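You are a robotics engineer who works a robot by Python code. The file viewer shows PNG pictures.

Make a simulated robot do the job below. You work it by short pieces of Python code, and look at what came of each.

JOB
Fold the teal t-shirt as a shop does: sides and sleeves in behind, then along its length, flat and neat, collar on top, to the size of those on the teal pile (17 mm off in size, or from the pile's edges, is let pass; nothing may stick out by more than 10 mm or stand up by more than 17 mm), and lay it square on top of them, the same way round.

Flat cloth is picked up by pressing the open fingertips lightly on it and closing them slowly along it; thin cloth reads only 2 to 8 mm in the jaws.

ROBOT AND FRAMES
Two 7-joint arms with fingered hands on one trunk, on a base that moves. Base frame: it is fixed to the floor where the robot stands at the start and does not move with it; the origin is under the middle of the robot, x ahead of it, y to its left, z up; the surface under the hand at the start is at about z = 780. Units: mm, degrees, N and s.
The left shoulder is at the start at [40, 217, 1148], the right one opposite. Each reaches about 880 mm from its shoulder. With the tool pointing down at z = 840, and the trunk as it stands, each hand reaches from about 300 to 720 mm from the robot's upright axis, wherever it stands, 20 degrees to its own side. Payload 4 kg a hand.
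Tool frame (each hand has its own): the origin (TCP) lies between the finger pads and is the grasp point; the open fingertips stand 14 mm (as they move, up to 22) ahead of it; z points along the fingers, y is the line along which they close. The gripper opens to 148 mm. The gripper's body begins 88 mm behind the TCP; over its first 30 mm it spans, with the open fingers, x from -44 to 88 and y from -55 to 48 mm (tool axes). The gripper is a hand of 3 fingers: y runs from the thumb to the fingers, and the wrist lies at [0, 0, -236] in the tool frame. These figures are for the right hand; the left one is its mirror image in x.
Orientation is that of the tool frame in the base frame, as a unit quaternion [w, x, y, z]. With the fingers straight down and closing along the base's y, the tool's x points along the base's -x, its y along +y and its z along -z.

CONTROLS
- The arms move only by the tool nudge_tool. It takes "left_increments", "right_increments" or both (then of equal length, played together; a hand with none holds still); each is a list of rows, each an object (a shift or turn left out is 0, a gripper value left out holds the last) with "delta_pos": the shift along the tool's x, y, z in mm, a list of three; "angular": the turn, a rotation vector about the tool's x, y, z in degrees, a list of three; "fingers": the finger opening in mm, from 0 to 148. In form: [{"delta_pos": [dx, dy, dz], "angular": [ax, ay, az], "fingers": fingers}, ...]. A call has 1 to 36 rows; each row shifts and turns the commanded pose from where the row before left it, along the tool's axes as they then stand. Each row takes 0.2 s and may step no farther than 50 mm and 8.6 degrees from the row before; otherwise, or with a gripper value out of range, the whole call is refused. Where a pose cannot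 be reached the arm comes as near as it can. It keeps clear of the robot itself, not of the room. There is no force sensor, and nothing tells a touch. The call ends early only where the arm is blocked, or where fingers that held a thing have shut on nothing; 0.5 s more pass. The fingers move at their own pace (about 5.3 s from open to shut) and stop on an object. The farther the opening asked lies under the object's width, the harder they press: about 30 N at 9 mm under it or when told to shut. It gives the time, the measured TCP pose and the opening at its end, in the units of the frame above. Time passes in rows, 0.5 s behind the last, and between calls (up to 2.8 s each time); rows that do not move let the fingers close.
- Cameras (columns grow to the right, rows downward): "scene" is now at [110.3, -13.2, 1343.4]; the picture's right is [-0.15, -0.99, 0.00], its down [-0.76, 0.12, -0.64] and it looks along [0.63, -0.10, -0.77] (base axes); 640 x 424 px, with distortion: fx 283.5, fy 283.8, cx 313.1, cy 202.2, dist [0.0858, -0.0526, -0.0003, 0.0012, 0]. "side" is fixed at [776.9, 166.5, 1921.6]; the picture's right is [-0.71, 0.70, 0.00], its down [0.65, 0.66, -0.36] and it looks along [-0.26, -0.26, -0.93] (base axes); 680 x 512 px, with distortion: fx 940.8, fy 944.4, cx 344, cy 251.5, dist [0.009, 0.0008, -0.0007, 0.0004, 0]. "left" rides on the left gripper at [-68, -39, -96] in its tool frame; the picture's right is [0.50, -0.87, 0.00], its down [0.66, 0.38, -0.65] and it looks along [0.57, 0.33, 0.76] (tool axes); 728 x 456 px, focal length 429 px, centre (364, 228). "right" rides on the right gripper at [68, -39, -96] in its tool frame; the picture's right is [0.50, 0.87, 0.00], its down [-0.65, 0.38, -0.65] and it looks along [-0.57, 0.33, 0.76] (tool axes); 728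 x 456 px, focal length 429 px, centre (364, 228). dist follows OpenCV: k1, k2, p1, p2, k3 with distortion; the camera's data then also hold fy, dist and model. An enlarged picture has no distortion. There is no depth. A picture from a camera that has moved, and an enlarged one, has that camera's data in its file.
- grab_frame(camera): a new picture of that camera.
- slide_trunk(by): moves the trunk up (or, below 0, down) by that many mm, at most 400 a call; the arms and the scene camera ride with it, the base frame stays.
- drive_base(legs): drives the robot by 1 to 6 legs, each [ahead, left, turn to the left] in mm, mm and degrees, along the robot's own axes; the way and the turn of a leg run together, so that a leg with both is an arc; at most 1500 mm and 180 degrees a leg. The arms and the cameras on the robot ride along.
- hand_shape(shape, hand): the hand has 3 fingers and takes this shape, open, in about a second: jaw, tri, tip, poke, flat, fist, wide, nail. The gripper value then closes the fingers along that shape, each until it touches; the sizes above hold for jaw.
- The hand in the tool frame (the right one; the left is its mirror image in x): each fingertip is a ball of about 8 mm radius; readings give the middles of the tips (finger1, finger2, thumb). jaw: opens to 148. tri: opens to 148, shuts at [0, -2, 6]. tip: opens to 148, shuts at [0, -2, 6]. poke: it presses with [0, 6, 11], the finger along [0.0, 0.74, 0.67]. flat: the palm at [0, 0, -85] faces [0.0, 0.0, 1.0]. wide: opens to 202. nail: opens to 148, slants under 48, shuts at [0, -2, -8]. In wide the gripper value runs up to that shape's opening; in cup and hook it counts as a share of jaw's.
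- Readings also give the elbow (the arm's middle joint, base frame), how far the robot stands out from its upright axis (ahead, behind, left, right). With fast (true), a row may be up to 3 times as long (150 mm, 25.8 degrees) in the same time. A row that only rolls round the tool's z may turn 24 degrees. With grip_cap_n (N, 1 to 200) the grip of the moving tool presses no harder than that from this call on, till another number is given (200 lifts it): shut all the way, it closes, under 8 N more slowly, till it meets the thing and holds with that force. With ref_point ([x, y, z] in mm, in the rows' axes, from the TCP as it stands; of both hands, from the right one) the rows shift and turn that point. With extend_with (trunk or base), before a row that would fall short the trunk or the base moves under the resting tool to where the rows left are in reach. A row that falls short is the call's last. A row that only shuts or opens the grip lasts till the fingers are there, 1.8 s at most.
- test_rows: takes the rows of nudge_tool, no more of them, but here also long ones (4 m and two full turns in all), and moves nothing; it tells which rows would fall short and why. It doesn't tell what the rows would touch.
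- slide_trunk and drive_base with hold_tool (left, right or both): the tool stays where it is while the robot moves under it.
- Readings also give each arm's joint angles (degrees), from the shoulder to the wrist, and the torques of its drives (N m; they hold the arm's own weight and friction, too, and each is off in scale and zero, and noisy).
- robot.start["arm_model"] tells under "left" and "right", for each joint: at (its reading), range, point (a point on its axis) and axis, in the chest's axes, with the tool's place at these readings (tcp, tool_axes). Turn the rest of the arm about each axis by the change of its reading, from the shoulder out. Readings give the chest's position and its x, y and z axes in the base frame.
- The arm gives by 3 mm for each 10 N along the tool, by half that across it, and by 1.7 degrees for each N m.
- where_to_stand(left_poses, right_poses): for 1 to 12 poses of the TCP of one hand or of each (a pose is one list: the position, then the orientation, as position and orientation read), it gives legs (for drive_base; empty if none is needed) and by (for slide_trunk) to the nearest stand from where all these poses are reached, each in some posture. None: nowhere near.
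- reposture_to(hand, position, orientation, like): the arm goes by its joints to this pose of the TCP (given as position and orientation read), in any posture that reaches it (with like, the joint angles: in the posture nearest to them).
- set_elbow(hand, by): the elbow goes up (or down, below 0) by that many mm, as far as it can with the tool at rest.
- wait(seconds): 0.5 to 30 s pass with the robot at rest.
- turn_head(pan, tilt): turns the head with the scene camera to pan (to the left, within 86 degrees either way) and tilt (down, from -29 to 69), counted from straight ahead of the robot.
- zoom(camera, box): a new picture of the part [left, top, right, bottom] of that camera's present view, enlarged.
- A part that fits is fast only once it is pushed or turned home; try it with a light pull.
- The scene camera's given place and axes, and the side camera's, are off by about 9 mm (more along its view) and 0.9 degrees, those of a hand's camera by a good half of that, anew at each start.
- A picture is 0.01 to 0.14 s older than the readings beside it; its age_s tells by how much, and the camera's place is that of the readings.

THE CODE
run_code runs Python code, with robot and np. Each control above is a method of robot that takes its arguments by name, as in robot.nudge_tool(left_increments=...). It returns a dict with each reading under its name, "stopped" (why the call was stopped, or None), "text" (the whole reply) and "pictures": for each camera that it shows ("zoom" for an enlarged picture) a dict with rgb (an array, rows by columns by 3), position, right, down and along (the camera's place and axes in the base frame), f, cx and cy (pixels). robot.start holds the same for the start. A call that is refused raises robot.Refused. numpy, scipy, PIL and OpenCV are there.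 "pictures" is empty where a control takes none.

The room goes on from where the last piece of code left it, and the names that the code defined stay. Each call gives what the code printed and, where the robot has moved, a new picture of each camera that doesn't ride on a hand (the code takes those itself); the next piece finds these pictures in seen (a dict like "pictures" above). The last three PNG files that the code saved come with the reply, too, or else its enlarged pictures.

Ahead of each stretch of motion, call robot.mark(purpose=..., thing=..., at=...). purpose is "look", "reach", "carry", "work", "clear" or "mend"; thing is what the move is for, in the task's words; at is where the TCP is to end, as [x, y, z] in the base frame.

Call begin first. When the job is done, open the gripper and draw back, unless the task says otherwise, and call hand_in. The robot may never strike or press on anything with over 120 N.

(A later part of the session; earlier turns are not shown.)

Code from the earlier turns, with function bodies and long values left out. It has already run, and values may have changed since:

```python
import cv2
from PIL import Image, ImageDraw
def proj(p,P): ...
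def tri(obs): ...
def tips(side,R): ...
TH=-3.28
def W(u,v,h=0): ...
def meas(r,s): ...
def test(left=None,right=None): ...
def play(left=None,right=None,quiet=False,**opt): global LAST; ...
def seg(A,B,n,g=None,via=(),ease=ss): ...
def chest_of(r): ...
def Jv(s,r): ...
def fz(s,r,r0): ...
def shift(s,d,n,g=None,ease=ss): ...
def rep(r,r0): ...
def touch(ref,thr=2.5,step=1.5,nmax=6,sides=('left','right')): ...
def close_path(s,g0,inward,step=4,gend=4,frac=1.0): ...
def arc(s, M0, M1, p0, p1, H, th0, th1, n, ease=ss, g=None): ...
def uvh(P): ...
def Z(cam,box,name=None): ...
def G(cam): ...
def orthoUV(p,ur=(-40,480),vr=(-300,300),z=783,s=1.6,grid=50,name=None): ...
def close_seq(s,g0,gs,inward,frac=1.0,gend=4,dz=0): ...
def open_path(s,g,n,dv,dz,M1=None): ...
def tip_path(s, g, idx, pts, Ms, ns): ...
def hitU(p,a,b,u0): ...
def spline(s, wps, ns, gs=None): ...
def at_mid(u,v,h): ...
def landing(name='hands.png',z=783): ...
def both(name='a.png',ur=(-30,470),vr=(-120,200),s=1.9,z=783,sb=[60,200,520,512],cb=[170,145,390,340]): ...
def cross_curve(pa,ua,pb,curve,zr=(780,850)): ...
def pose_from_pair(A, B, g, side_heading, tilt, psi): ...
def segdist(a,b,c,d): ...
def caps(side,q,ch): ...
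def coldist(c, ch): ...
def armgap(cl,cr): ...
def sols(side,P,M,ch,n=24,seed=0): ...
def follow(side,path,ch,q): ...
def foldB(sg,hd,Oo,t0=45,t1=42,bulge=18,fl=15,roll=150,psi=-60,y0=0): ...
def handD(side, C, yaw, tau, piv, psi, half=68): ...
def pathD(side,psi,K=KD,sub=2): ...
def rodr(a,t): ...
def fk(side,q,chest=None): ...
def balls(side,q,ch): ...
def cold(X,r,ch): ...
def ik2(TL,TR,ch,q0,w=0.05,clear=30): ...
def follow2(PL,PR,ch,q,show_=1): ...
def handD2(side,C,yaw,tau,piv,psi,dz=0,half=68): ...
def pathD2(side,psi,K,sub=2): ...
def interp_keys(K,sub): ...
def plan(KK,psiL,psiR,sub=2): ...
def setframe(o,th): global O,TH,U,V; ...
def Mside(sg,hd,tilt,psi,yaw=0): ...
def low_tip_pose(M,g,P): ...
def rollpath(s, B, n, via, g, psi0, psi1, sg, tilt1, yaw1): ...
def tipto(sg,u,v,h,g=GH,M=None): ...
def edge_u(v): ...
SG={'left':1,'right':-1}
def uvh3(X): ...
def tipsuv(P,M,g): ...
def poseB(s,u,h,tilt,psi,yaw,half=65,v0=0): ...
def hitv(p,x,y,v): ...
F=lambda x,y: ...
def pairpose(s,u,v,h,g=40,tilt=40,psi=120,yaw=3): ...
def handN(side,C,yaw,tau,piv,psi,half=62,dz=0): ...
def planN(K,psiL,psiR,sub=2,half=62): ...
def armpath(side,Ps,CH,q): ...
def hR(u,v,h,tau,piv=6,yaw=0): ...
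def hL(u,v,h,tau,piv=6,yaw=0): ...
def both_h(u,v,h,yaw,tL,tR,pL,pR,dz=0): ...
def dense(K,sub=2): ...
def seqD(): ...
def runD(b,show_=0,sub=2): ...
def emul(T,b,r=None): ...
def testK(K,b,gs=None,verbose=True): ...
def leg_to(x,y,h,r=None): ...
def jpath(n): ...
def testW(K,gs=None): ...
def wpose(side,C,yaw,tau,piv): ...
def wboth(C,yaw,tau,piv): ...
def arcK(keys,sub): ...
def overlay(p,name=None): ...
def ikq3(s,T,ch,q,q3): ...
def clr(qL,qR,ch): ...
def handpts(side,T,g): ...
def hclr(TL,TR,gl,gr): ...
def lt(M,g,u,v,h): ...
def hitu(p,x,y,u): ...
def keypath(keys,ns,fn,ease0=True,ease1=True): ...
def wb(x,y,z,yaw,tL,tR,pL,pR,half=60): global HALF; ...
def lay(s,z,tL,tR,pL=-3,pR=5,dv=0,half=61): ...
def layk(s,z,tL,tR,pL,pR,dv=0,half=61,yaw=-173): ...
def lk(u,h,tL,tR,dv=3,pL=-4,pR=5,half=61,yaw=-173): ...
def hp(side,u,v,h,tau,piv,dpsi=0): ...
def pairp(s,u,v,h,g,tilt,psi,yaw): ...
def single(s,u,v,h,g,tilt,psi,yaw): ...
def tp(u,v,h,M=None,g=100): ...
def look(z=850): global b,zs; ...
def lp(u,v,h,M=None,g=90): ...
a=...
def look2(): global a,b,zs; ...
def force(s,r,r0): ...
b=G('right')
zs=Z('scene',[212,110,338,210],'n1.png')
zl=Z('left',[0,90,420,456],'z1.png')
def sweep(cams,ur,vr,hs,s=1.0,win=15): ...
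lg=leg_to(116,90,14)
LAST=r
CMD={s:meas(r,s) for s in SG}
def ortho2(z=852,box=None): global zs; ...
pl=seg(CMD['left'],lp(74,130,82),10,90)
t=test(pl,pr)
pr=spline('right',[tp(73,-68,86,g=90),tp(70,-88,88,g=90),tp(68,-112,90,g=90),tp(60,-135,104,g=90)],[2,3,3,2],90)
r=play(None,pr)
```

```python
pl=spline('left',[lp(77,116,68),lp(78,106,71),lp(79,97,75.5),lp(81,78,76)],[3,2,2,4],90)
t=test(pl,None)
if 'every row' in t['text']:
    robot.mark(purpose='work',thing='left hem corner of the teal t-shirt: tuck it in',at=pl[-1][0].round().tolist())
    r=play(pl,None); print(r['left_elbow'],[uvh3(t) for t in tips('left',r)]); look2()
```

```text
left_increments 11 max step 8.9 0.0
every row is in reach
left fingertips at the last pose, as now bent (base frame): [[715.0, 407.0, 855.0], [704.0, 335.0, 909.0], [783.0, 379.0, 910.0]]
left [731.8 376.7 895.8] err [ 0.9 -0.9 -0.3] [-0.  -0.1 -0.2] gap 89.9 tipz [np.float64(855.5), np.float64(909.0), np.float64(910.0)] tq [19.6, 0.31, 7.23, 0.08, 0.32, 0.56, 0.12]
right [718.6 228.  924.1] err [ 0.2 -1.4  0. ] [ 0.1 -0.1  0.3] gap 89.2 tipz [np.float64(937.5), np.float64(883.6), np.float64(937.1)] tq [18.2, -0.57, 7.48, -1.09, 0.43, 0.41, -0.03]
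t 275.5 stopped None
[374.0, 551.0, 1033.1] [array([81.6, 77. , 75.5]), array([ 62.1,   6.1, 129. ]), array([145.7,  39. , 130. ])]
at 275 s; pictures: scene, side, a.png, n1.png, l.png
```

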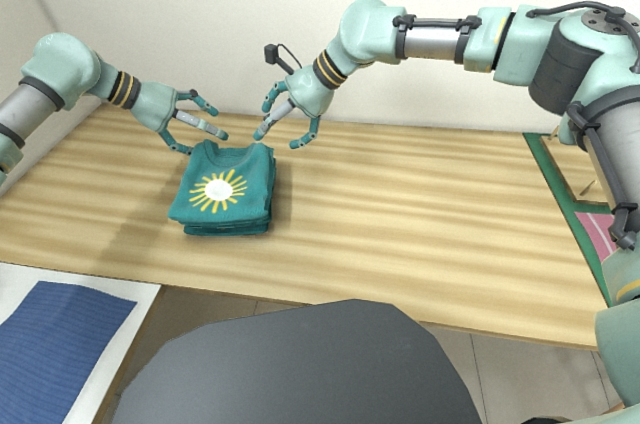

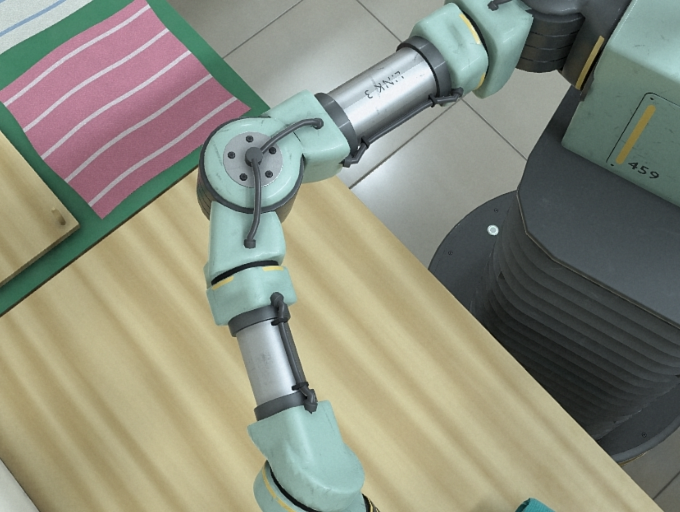

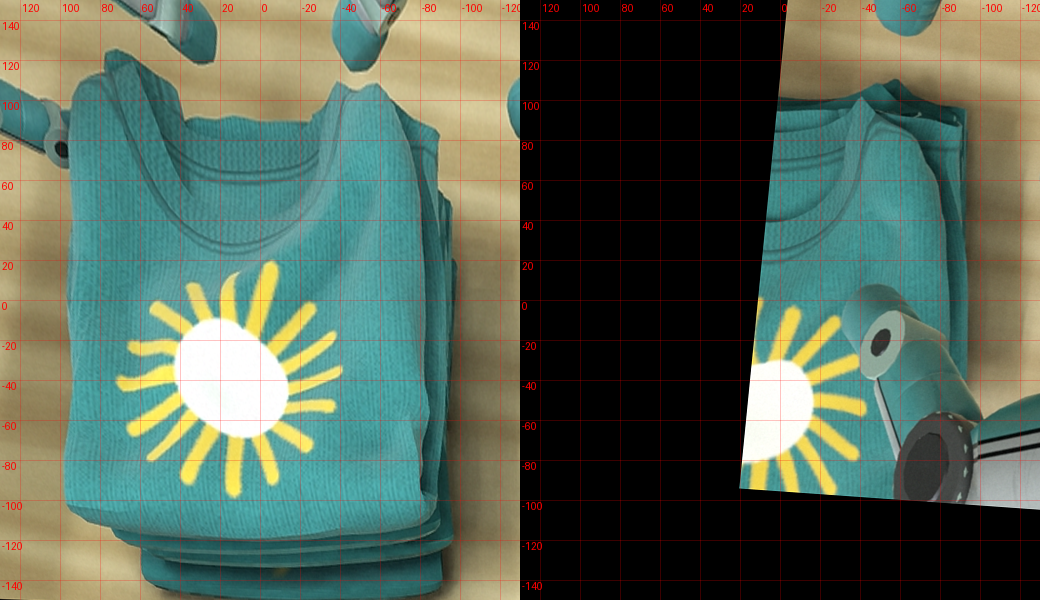

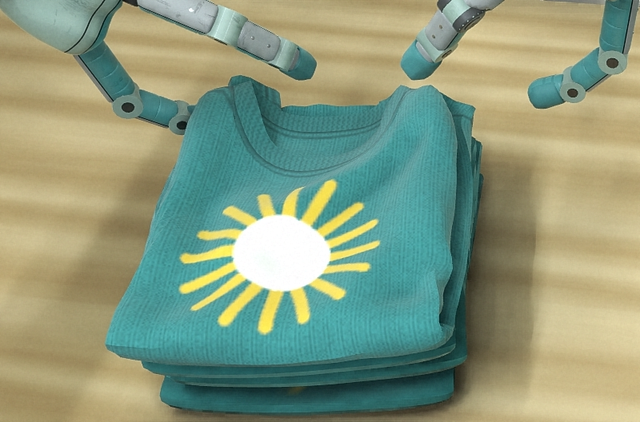

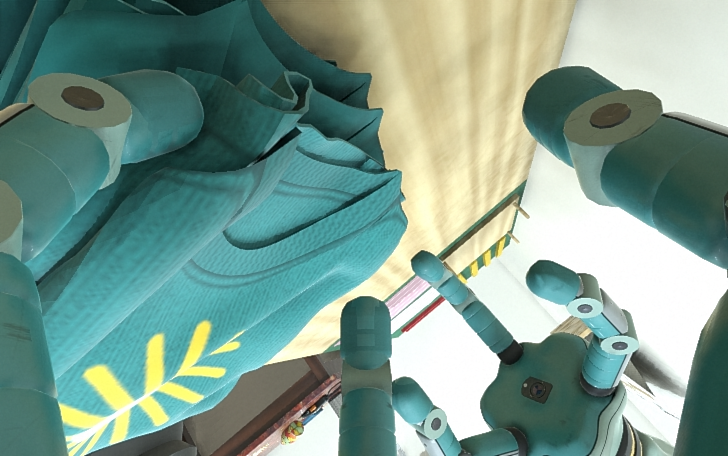

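```python
look2()
```

```text
at 275 s; pictures: a.png, n1.png, l.png
```

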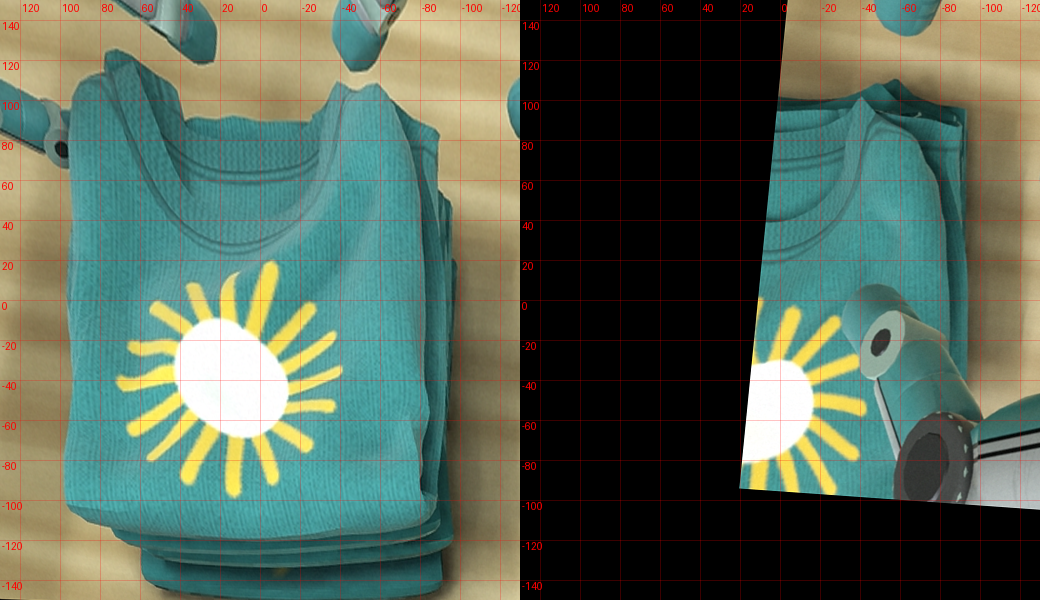

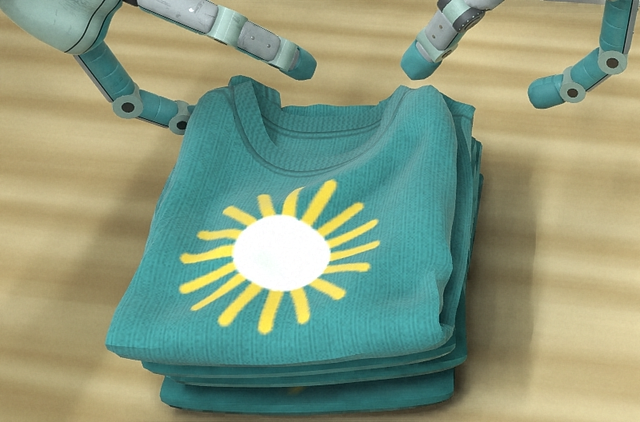

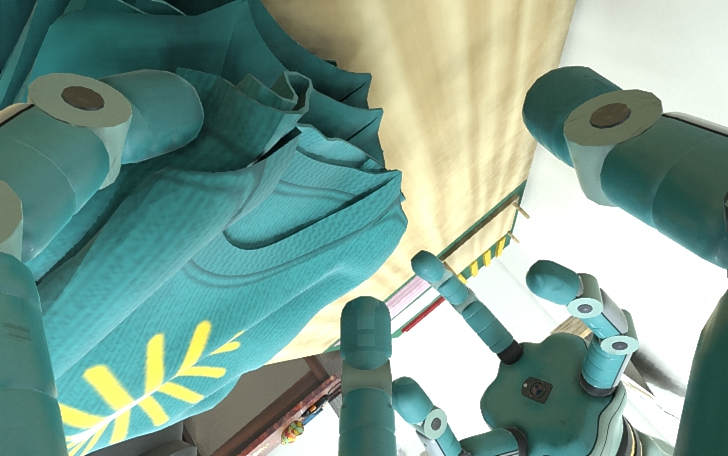

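```python
print(tipsuv(*CMD['left'],90))
end=lp(81,132,90)
robot.mark(purpose='clear',thing='teal t-shirt',at=[float(x) for x in end[0]])
pl=seg(CMD['left'],lp(81,79,85),3,90)+seg(lp(81,79,85),end,9,90)
print(test(pl,None))
r=play(left=pl)
look2()
```

```text
[array([ 60.2,   6.9, 130.2]), array([81., 78., 76.]), array([145.3,  41.3, 130.2])]
left_increments 12 max step 8.8 0.0
every row is in reach
left fingertips at the last pose, as now bent (base frame): [[708.0, 461.0, 869.0], [697.0, 388.0, 923.0], [777.0, 432.0, 924.0]]
{'stopped': None, 'text': 'every row is in reach\nleft fingertips at the last pose, as now bent (base frame): [[708.0, 461.0, 869.0], [697.0, 388.0, 923.0], [777.0, 432.0, 924.0]]', 'every row is in reach': '', 'left fingertips at the last pose, as now bent (base frame)': [[708.0, 461.0, 869.0], [697.0, 388.0, 923.0], [777.0, 432.0, 924.0]], 'pictures': {}}
left [725.6 430.6 910.2] err [ 1.3 -0.6  0.1] [-0.1 -0.1 -0. ] gap 89.5 tipz [np.float64(869.9), np.float64(923.4), np.float64(924.4)] tq [19.07, 0.46, 7.02, 0.07, 0.48, 0.35, 0.02]
right [718.6 228.1 924.2] err [ 0.2 -1.3  0.1] [ 0.1 -0.1  0.3] gap 89.2 tipz [np.float64(937.6), np.float64(883.7), np.float64(937.2)] tq [17.78, -0.8, 7.55, -1.01, 0.43, 0.4, -0.03]
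t 278.3 stopped None
at 278 s; pictures: scene, side, a.png, n1.png, l.png
```

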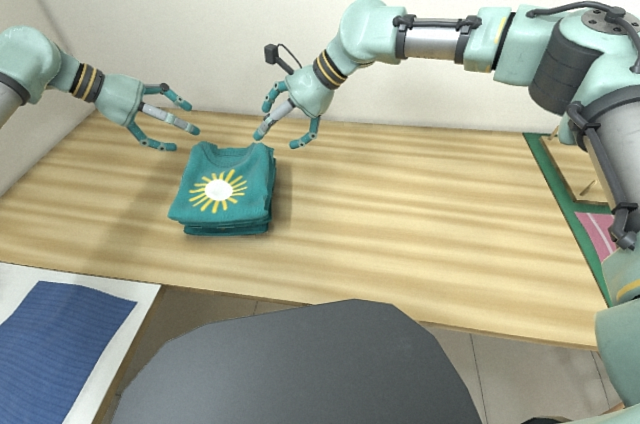

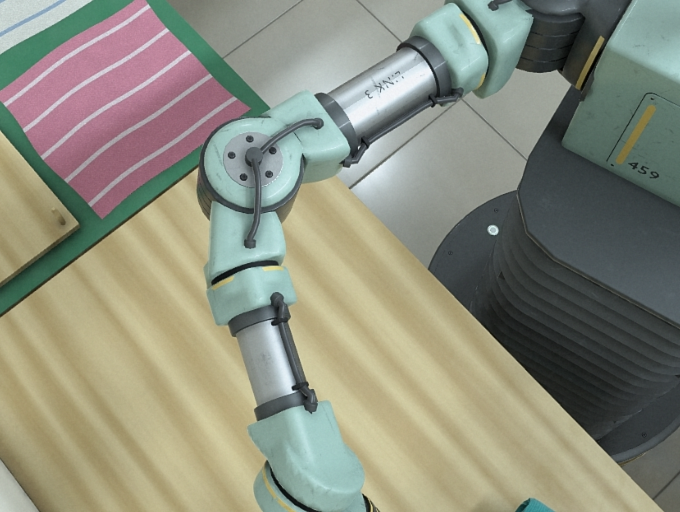

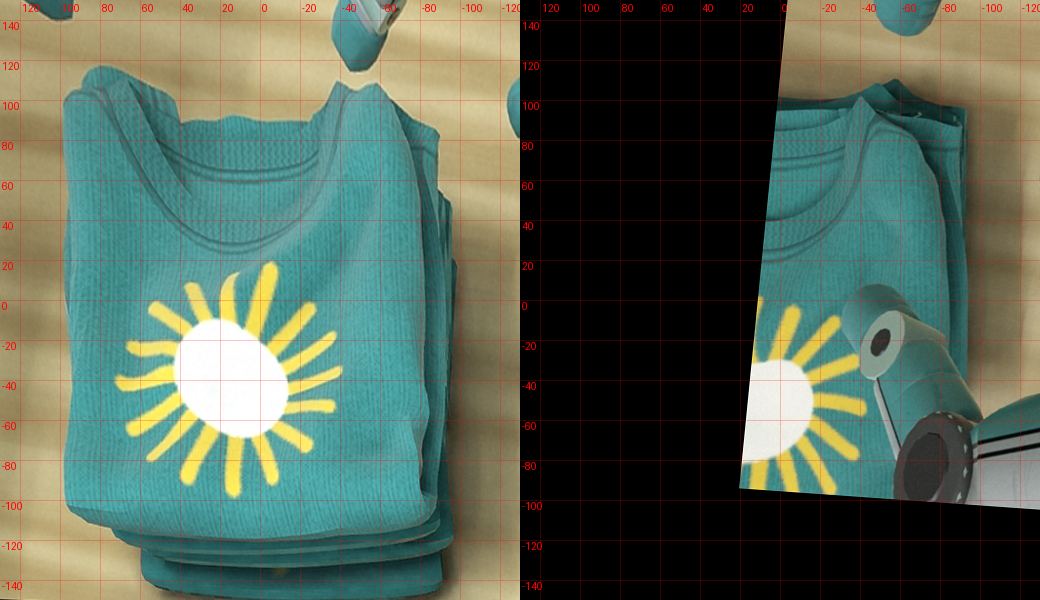

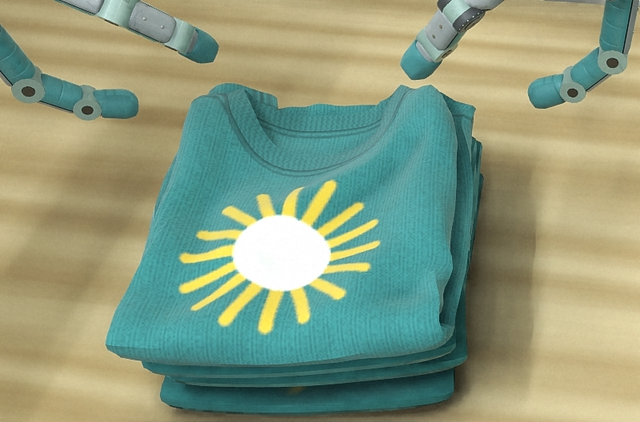

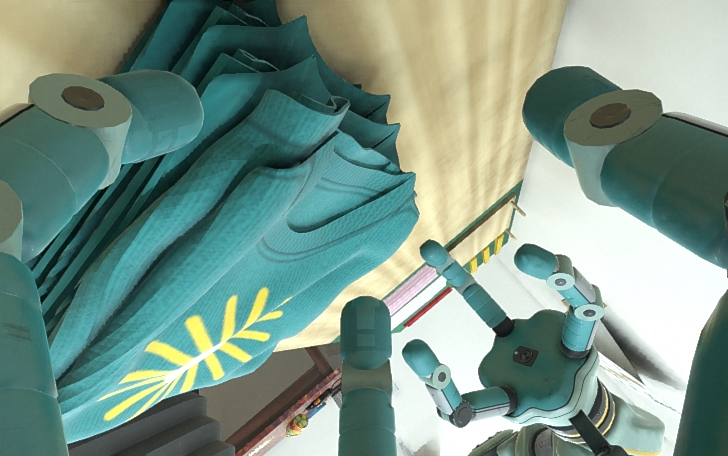

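```python
def upright(p,tgt,f=800,size=(1000,640),name=None):
    al=tgt-p['position']; al=al/np.linalg.norm(al)
    rt=np.cross(al,[0,0,1.]); rt/=np.linalg.norm(rt); dn=np.cross(al,rt)
    w,h=size
    X,Y=np.meshgrid(np.arange(w)-w/2,np.arange(h)-h/2)
    D=al+X[...,None]/f*rt+Y[...,None]/f*dn
    P=p['position']+D*200
    q=proj(p,P).astype(np.float32); q[(D@p['along'])<=0]=-10
    rgb=cv2.remap(np.ascontiguousarray(p['rgb']),q[...,0],q[...,1],cv2.INTER_CUBIC)
    o=dict(rgb=rgb,position=np.array(p['position']),right=rt,down=dn,along=al,f=f,cx=w/2,cy=h/2)
    if name: Image.fromarray(rgb).save(name)
    return o
print(uvh3(a['position']),uvh3(b['position']),uvh3(zs['position']))
ua=upright(a,W(10,60,70),f=700,name='ua.png')
ub=upright(b,W(20,-40,70),f=700,name='ub.png')
Image.fromarray(b['rgb']).save('r.png')
```

```text
[123.1 208.8 173.4] [  62.8 -111.4  270.7] [-433.3 -169.1  495.3]
at 278 s; pictures: ua.png, ub.png, r.png
```

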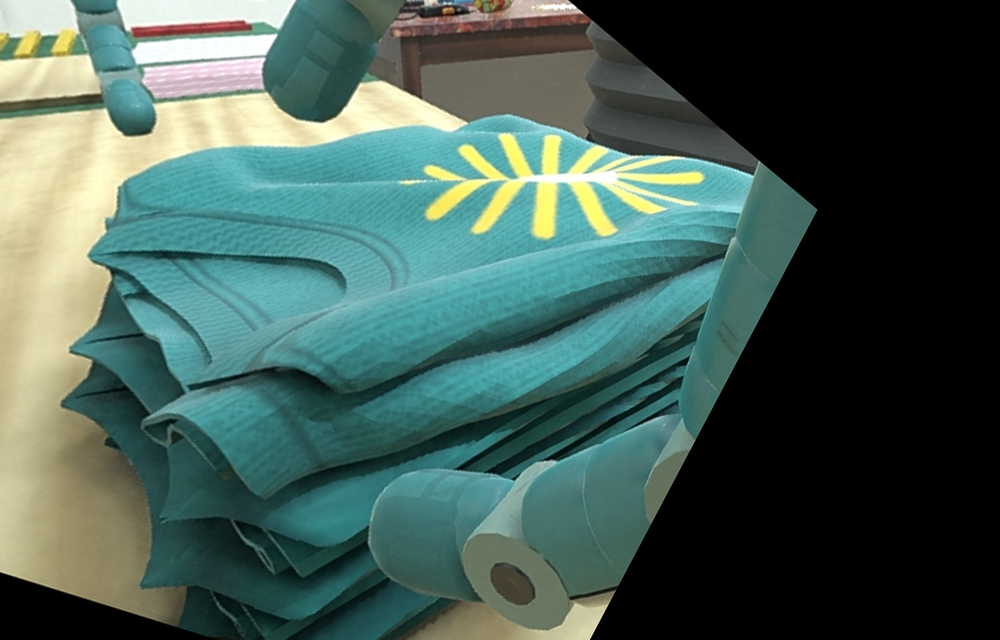

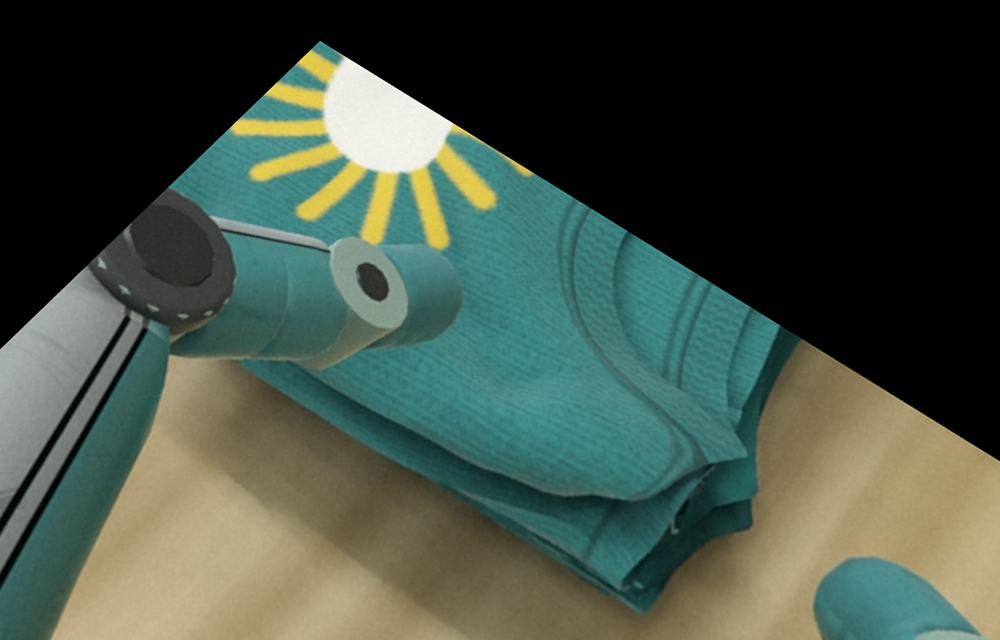

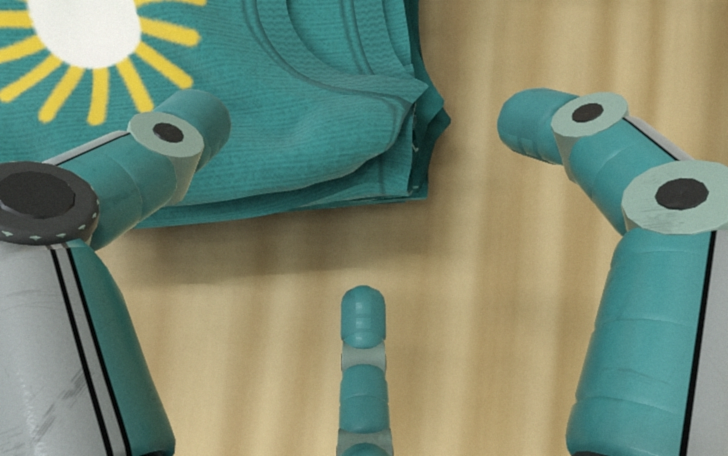

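```python
for px in [(122,185),(170,158),(220,147),(300,148),(360,137),(420,125),(455,130),(500,115),(560,130),(660,151),(740,172)]:
    print(px,[tuple(hitv(ua,*px,v)) for v in (-50,-65,-80)])
zz=Z('scene',[150,120,300,250]); uz=upright(zz,W(0,0,70),f=2400,size=(1000,800),name='uz.png')
zl=Z('left',[100,40,440,420]); 
```

```text
(122, 185) [(np.float64(86.3), np.float64(-50.0), np.float64(99.1)), (np.float64(84.2), np.float64(-65.0), np.float64(94.7)), (np.float64(82.0), np.float64(-80.0), np.float64(90.4))]
(170, 158) [(np.float64(69.5), np.float64(-50.0), np.float64(105.4)), (np.float64(66.4), np.float64(-65.0), np.float64(101.4)), (np.float64(63.2), np.float64(-80.0), np.float64(97.5))]
(220, 147) [(np.float64(52.1), np.float64(-50.0), np.float64(106.4)), (np.float64(48.0), np.float64(-65.0), np.float64(102.5)), (np.float64(43.9), np.float64(-80.0), np.float64(98.6))]
(300, 148) [(np.float64(22.7), np.float64(-50.0), np.float64(101.2)), (np.float64(16.9), np.float64(-65.0), np.float64(97.0)), (np.float64(11.1), np.float64(-80.0), np.float64(92.8))]
(360, 137) [(np.float64(-2.8), np.float64(-50.0), np.float64(101.4)), (np.float64(-10.1), np.float64(-65.0), np.float64(97.3)), (np.float64(-17.4), np.float64(-80.0), np.float64(93.1))]
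(420, 125) [(np.float64(-31.1), np.float64(-50.0), np.float64(102.1)), (np.float64(-40.0), np.float64(-65.0), np.float64(98.0)), (np.float64(-48.9), np.float64(-80.0), np.float64(93.9))]
(455, 130) [(np.float64(-48.7), np.float64(-50.0), np.float64(97.4)), (np.float64(-58.7), np.float64(-65.0), np.float64(93.0)), (np.float64(-68.7), np.float64(-80.0), np.float64(88.6))]
(500, 115) [(np.float64(-73.6), np.float64(-50.0), np.float64(100.5)), (np.float64(-85.0), np.float64(-65.0), np.float64(96.3)), (np.float64(-96.4), np.float64(-80.0), np.float64(92.1))]
(560, 130) [(np.float64(-110.8), np.float64(-50.0), np.float64(88.2)), (np.float64(-124.4), np.float64(-65.0), np.float64(83.3)), (np.float64(-137.9), np.float64(-80.0), np.float64(78.3))]
(660, 151) [(np.float64(-187.7), np.float64(-50.0), np.float64(65.0)), (np.float64(-205.7), np.float64(-65.0), np.float64(58.7)), (np.float64(-223.7), np.float64(-80.0), np.float64(52.4))]
(740, 172) [(np.float64(-269.0), np.float64(-50.0), np.float64(37.7)), (np.float64(-291.7), np.float64(-65.0), np.float64(29.8)), (np.float64(-314.4), np.float64(-80.0), np.float64(22.0))]
at 278 s; pictures: uz.png
```

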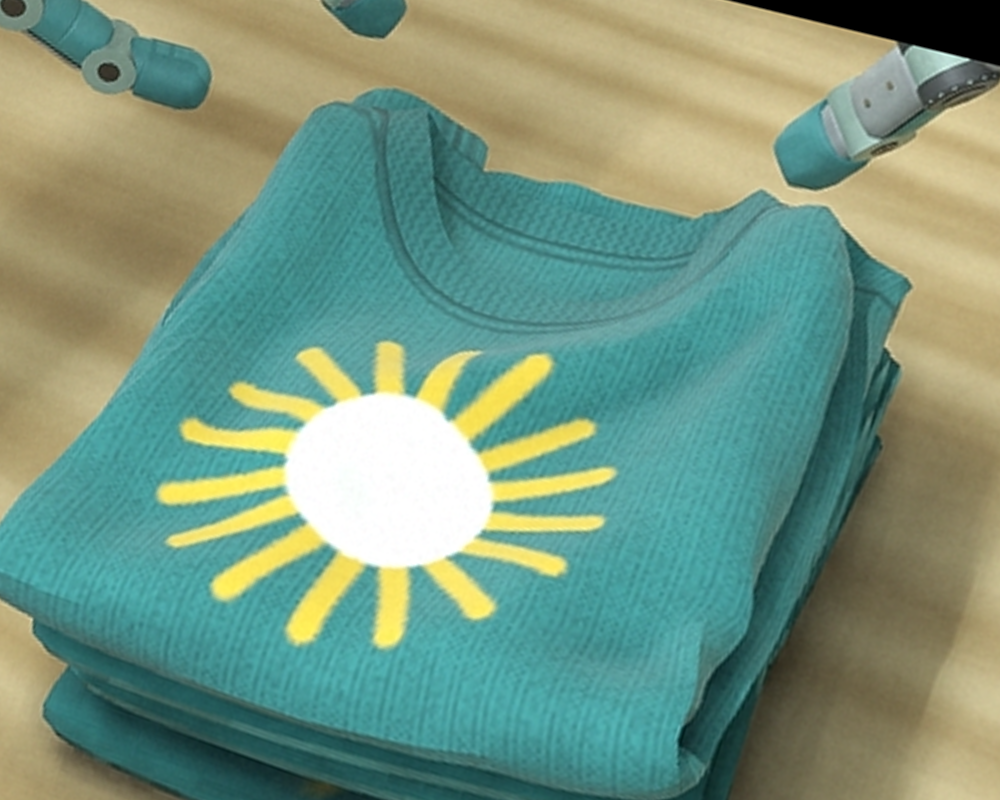

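```python
for g in (90,70,50):
    T=tp(60,-20,86,g=g); print(g,tipsuv(*T,g),hclr(CMD['left'],T,90,g))
for psi in (-120,-60,0):
  for tilt in (25,43):
    T=pairp('right',40,-25,86,60,tilt,psi,0); print(psi,tilt,tipsuv(*T,60),round(hclr(CMD['left'],T,90,60)), uvh3(T[0]+T[1]@np.array([68,-39,-96.])))
print(LAST['right_joint angles'] if 'right_joint angles' in LAST else [k for k in LAST])
```

```text
90 [array([111.7,  33. , 140.2]), array([ 60., -20.,  86.]), array([ 20.4,  42.6, 140.2])] 15.042376719933095
70 [array([102.,  23., 130.]), array([ 60., -20.,  86.]), array([ 27.9,  30.8, 130. ])] 23.107310519103336
50 [array([ 92.2,  13. , 119.8]), array([ 60., -20.,  86.]), array([ 35.4,  19. , 119.8])] 31.349626104283445
-120 25 [array([ 40. ,  26.7, 110.1]), array([ 72.9, -25. ,  86. ]), array([  7.1, -25. ,  86. ])] 5 [-27.8 -14.9 202.6]
-120 43 [array([ 40. ,  16.7, 124.9]), array([ 72.9, -25. ,  86. ]), array([  7.1, -25. ,  86. ])] 19 [-27.8 -51.5 200. ]
-60 25 [array([56.5,  0.8, 98. ]), array([ 23.5, -50.8,  74. ]), array([-9.4,  0.8, 98. ])] 39 [ 23.8  11.8 215. ]
-60 43 [array([ 56.5,  -4.2, 105.4]), array([ 23.5, -45.8,  66.6]), array([ -9.4,  -4.2, 105.4])] 51 [ 23.8 -29.9 220.1]
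0 25 [array([ 72.9, -25. ,  86. ]), array([  7.1, -25. ,  86. ]), array([ 40. ,  26.7, 110.1])] 5 [108.  -15.3 202.4]
0 43 [array([ 72.9, -25. ,  86. ]), array([  7.1, -25. ,  86. ]), array([ 40. ,  16.7, 124.9])] 19 [108.  -51.7 199.7]
[97.9, 27.7, -102.3, 78.5, 138.7, -53.8, 94.5]
at 278 s; pictures: none, as the robot has not moved
```

```python
g=70
wps=[tp(57,-75,120,g=g),tp(56,-12,112,g=g),tp(56,-6,89,g=g)]
pr=spline('right',wps,[4,4,4],g)
print(min(hclr(CMD['left'],p[:2],90,g) for p in pr), min(hclr(CMD['left'],p[:2],90,90) for p in pr[:4]))
t=test(None,pr)
robot.mark(purpose='work',thing='teal t-shirt',at=[float(x) for x in tp(58,-85,89,g=g)[0]])
r0=LAST
if 'every row is in reach' in t['text'] and min(hclr(CMD['left'],p[:2],90,g) for p in pr)>4:
    r=play(right=pr); print(force('right',r,r0))
    look2(); ua=upright(a,W(10,60,70),f=700,name='l.png')
```

```text
8.246594675504838 62.685128522280536
right_increments 12 max step 20.0 0.0
every row is in reach
right fingertips at the last pose, as now bent (base frame): [[745.0, 373.0, 916.0], [699.0, 314.0, 862.0], [653.0, 371.0, 916.0]]
left [724.9 430.8 910.3] err [ 0.6 -0.4  0.2] [-0.1 -0.1 -0. ] gap 89.5 tipz [np.float64(870.0), np.float64(923.5), np.float64(924.5)] tq [18.98, 0.87, 7.02, 0.72, 0.47, 0.48, 0.11]
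right [699.1 348.9 902.9] err [ 0.3 -0.7  0.6] [ 0.   0.  -0.2] gap 69.9 tipz [np.float64(914.0), np.float64(870.1), np.float64(913.0)] tq [18.81, -0.45, 6.55, -1.36, 0.45, 0.5, -0.06]
t 281.1 stopped None
[-0.5  0.6 -0.6]
at 281 s; pictures: scene, side, a.png, n1.png, l.png
```

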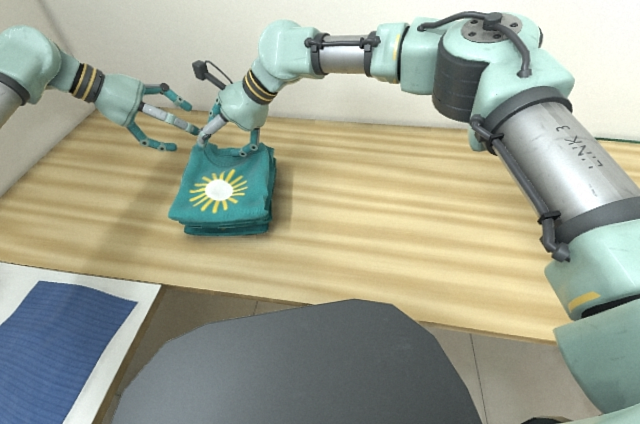

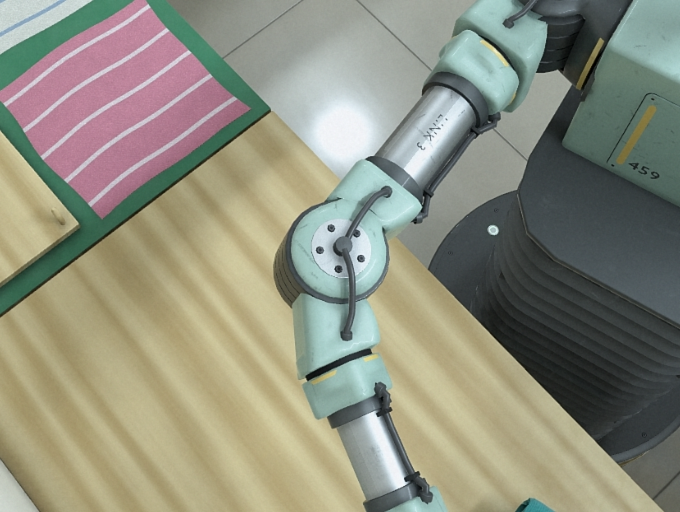

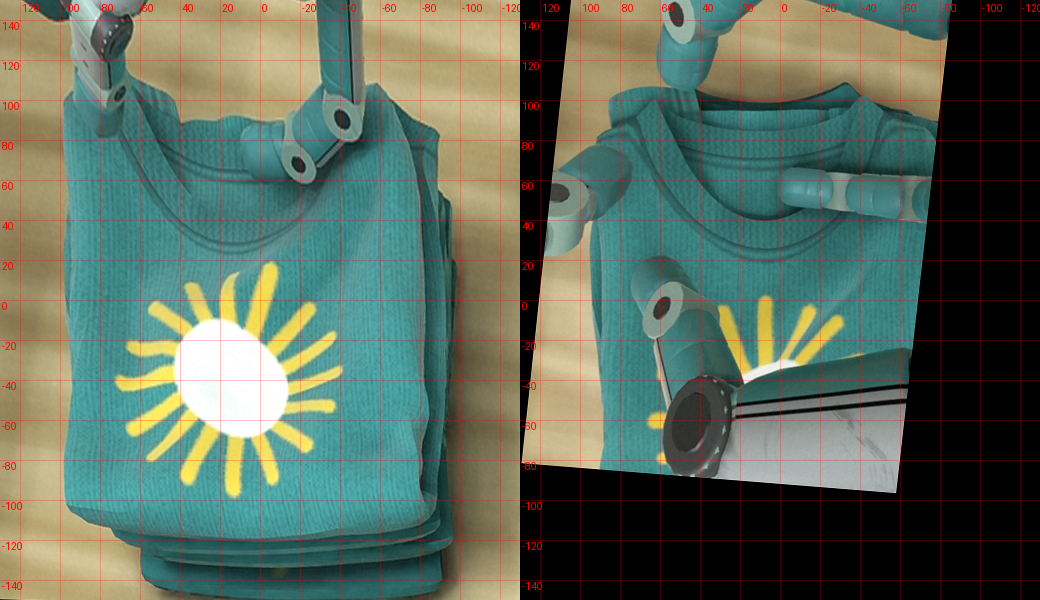

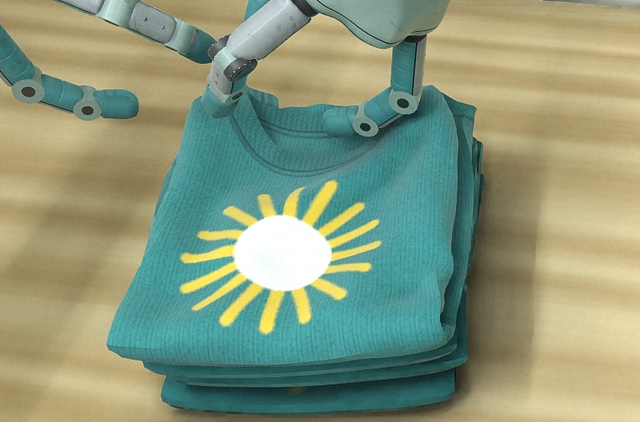

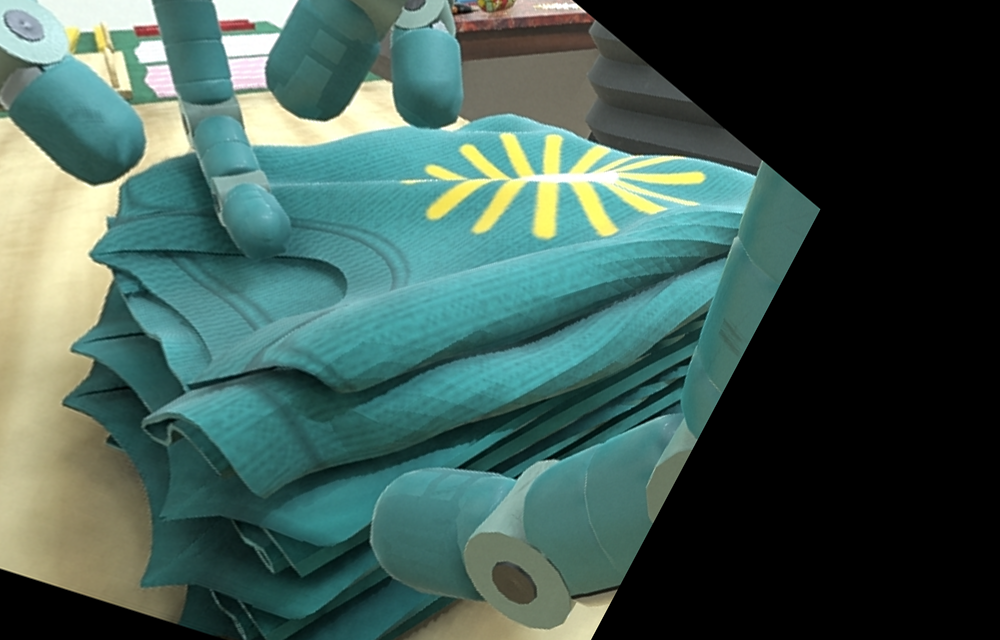

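```python
r0=LAST
pr=seg(CMD['right'],tp(58,-50,87,g=70),8,70)
r=play(right=pr); print(force('right',r,r0))
look2(); ua=upright(a,W(10,60,70),f=700,name='l.png')
```

```text
left [724.9 430.7 910.2] err [ 0.6 -0.5  0.1] [-0.1 -0.1 -0. ] gap 89.5 tipz [np.float64(869.9), np.float64(923.4), np.float64(924.4)] tq [19.23, 0.81, 6.86, 0.86, 0.4, 0.41, 0.09]
right [705.9 305.3 900.6] err [-0.3 -0.9  0.3] [ 0.   0.  -0.2] gap 69.9 tipz [np.float64(911.7), np.float64(867.8), np.float64(910.7)] tq [18.25, -0.05, 7.51, -1.37, 0.45, 0.31, -0.07]
t 283.0 stopped None
[ 0.7  0.9 -0.4]
at 283 s; pictures: scene, side, a.png, n1.png, l.png
```

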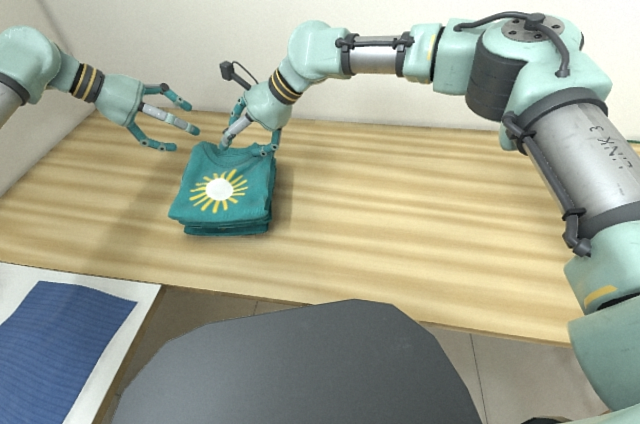

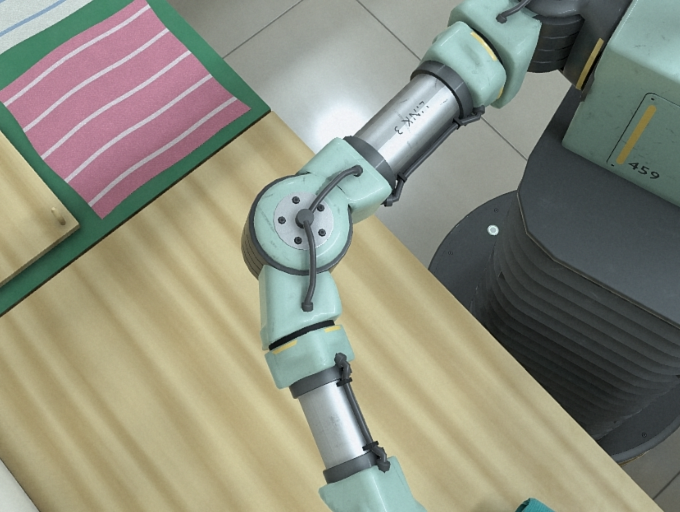

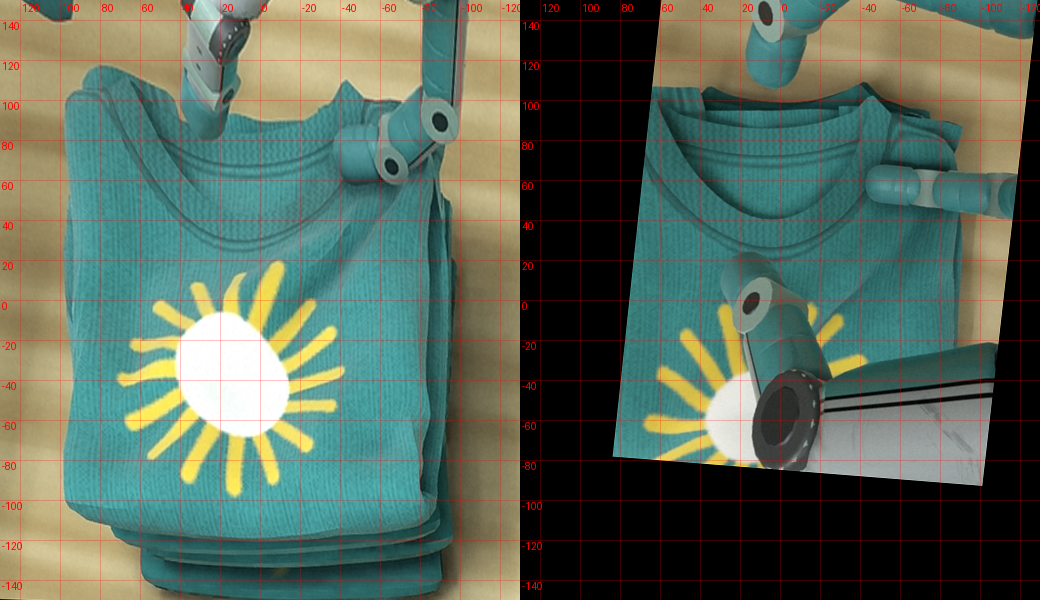

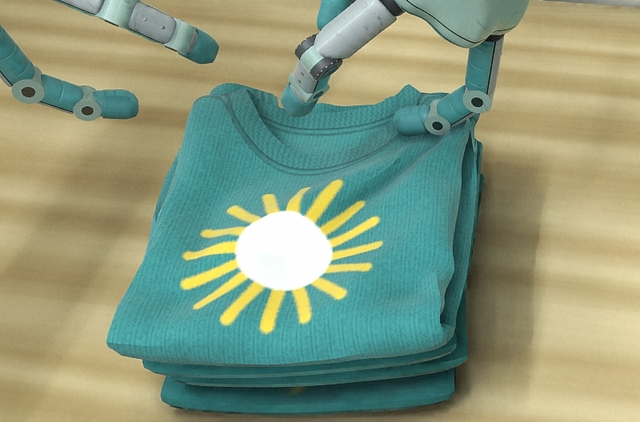

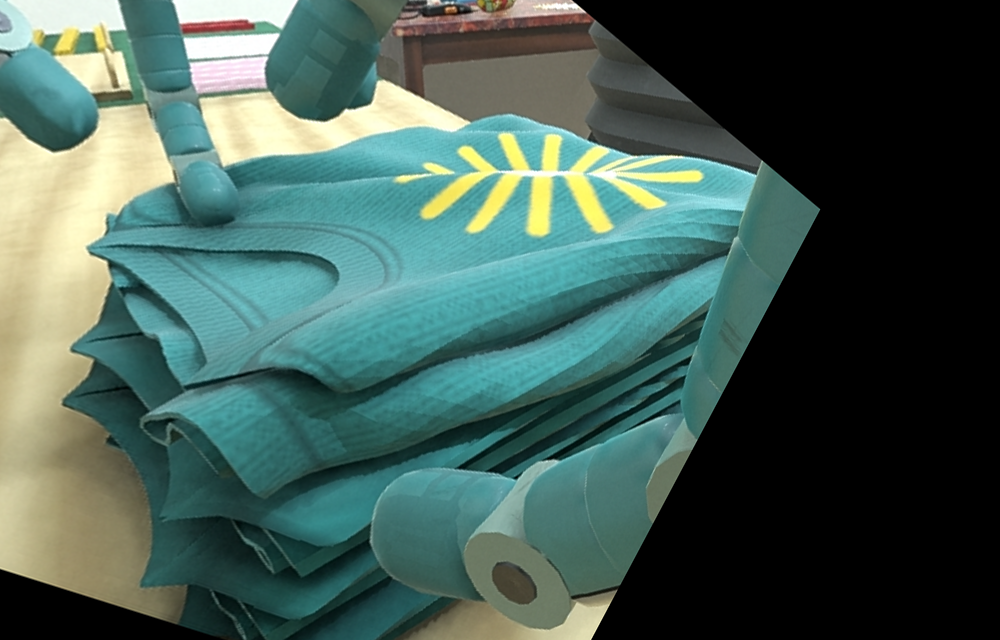

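```python
r0=LAST
wps=[tp(56,-52,108,g=70),tp(-35,-30,118,g=70)]
pr=spline('right',wps,[3,6],70)
print(min(hclr(CMD['left'],p[:2],90,70) for p in pr)); t=test(None,pr)
robot.mark(purpose='work',thing='teal t-shirt',at=[float(x) for x in wps[-1][0]])
if 'every row is in reach' in t['text']:
    r=play(right=pr)
    look2(); ua=upright(a,W(10,60,70),f=700,name='l.png')
```

```text
32.8127489113945
right_increments 9 max step 22.5 0.0
every row is in reach
right fingertips at the last pose, as now bent (base frame): [[648.0, 334.0, 943.0], [612.0, 287.0, 898.0], [574.0, 333.0, 942.0]]
left [724.9 430.7 910.2] err [ 0.6 -0.5  0.1] [-0.1 -0.1 -0. ] gap 89.5 tipz [np.float64(869.9), np.float64(923.4), np.float64(924.4)] tq [19.51, 0.58, 6.89, 0.5, 0.42, 0.45, 0.15]
right [611.8 314.  931.8] err [ 0.4 -0.7  0.5] [-0.1 -0.  -0.2] gap 69.9 tipz [np.float64(942.9), np.float64(899.1), np.float64(941.9)] tq [16.83, -0.24, 7.09, -1.62, 0.2, 0.46, 0.0]
t 285.3 stopped None
at 285 s; pictures: scene, side, a.png, n1.png, l.png
```

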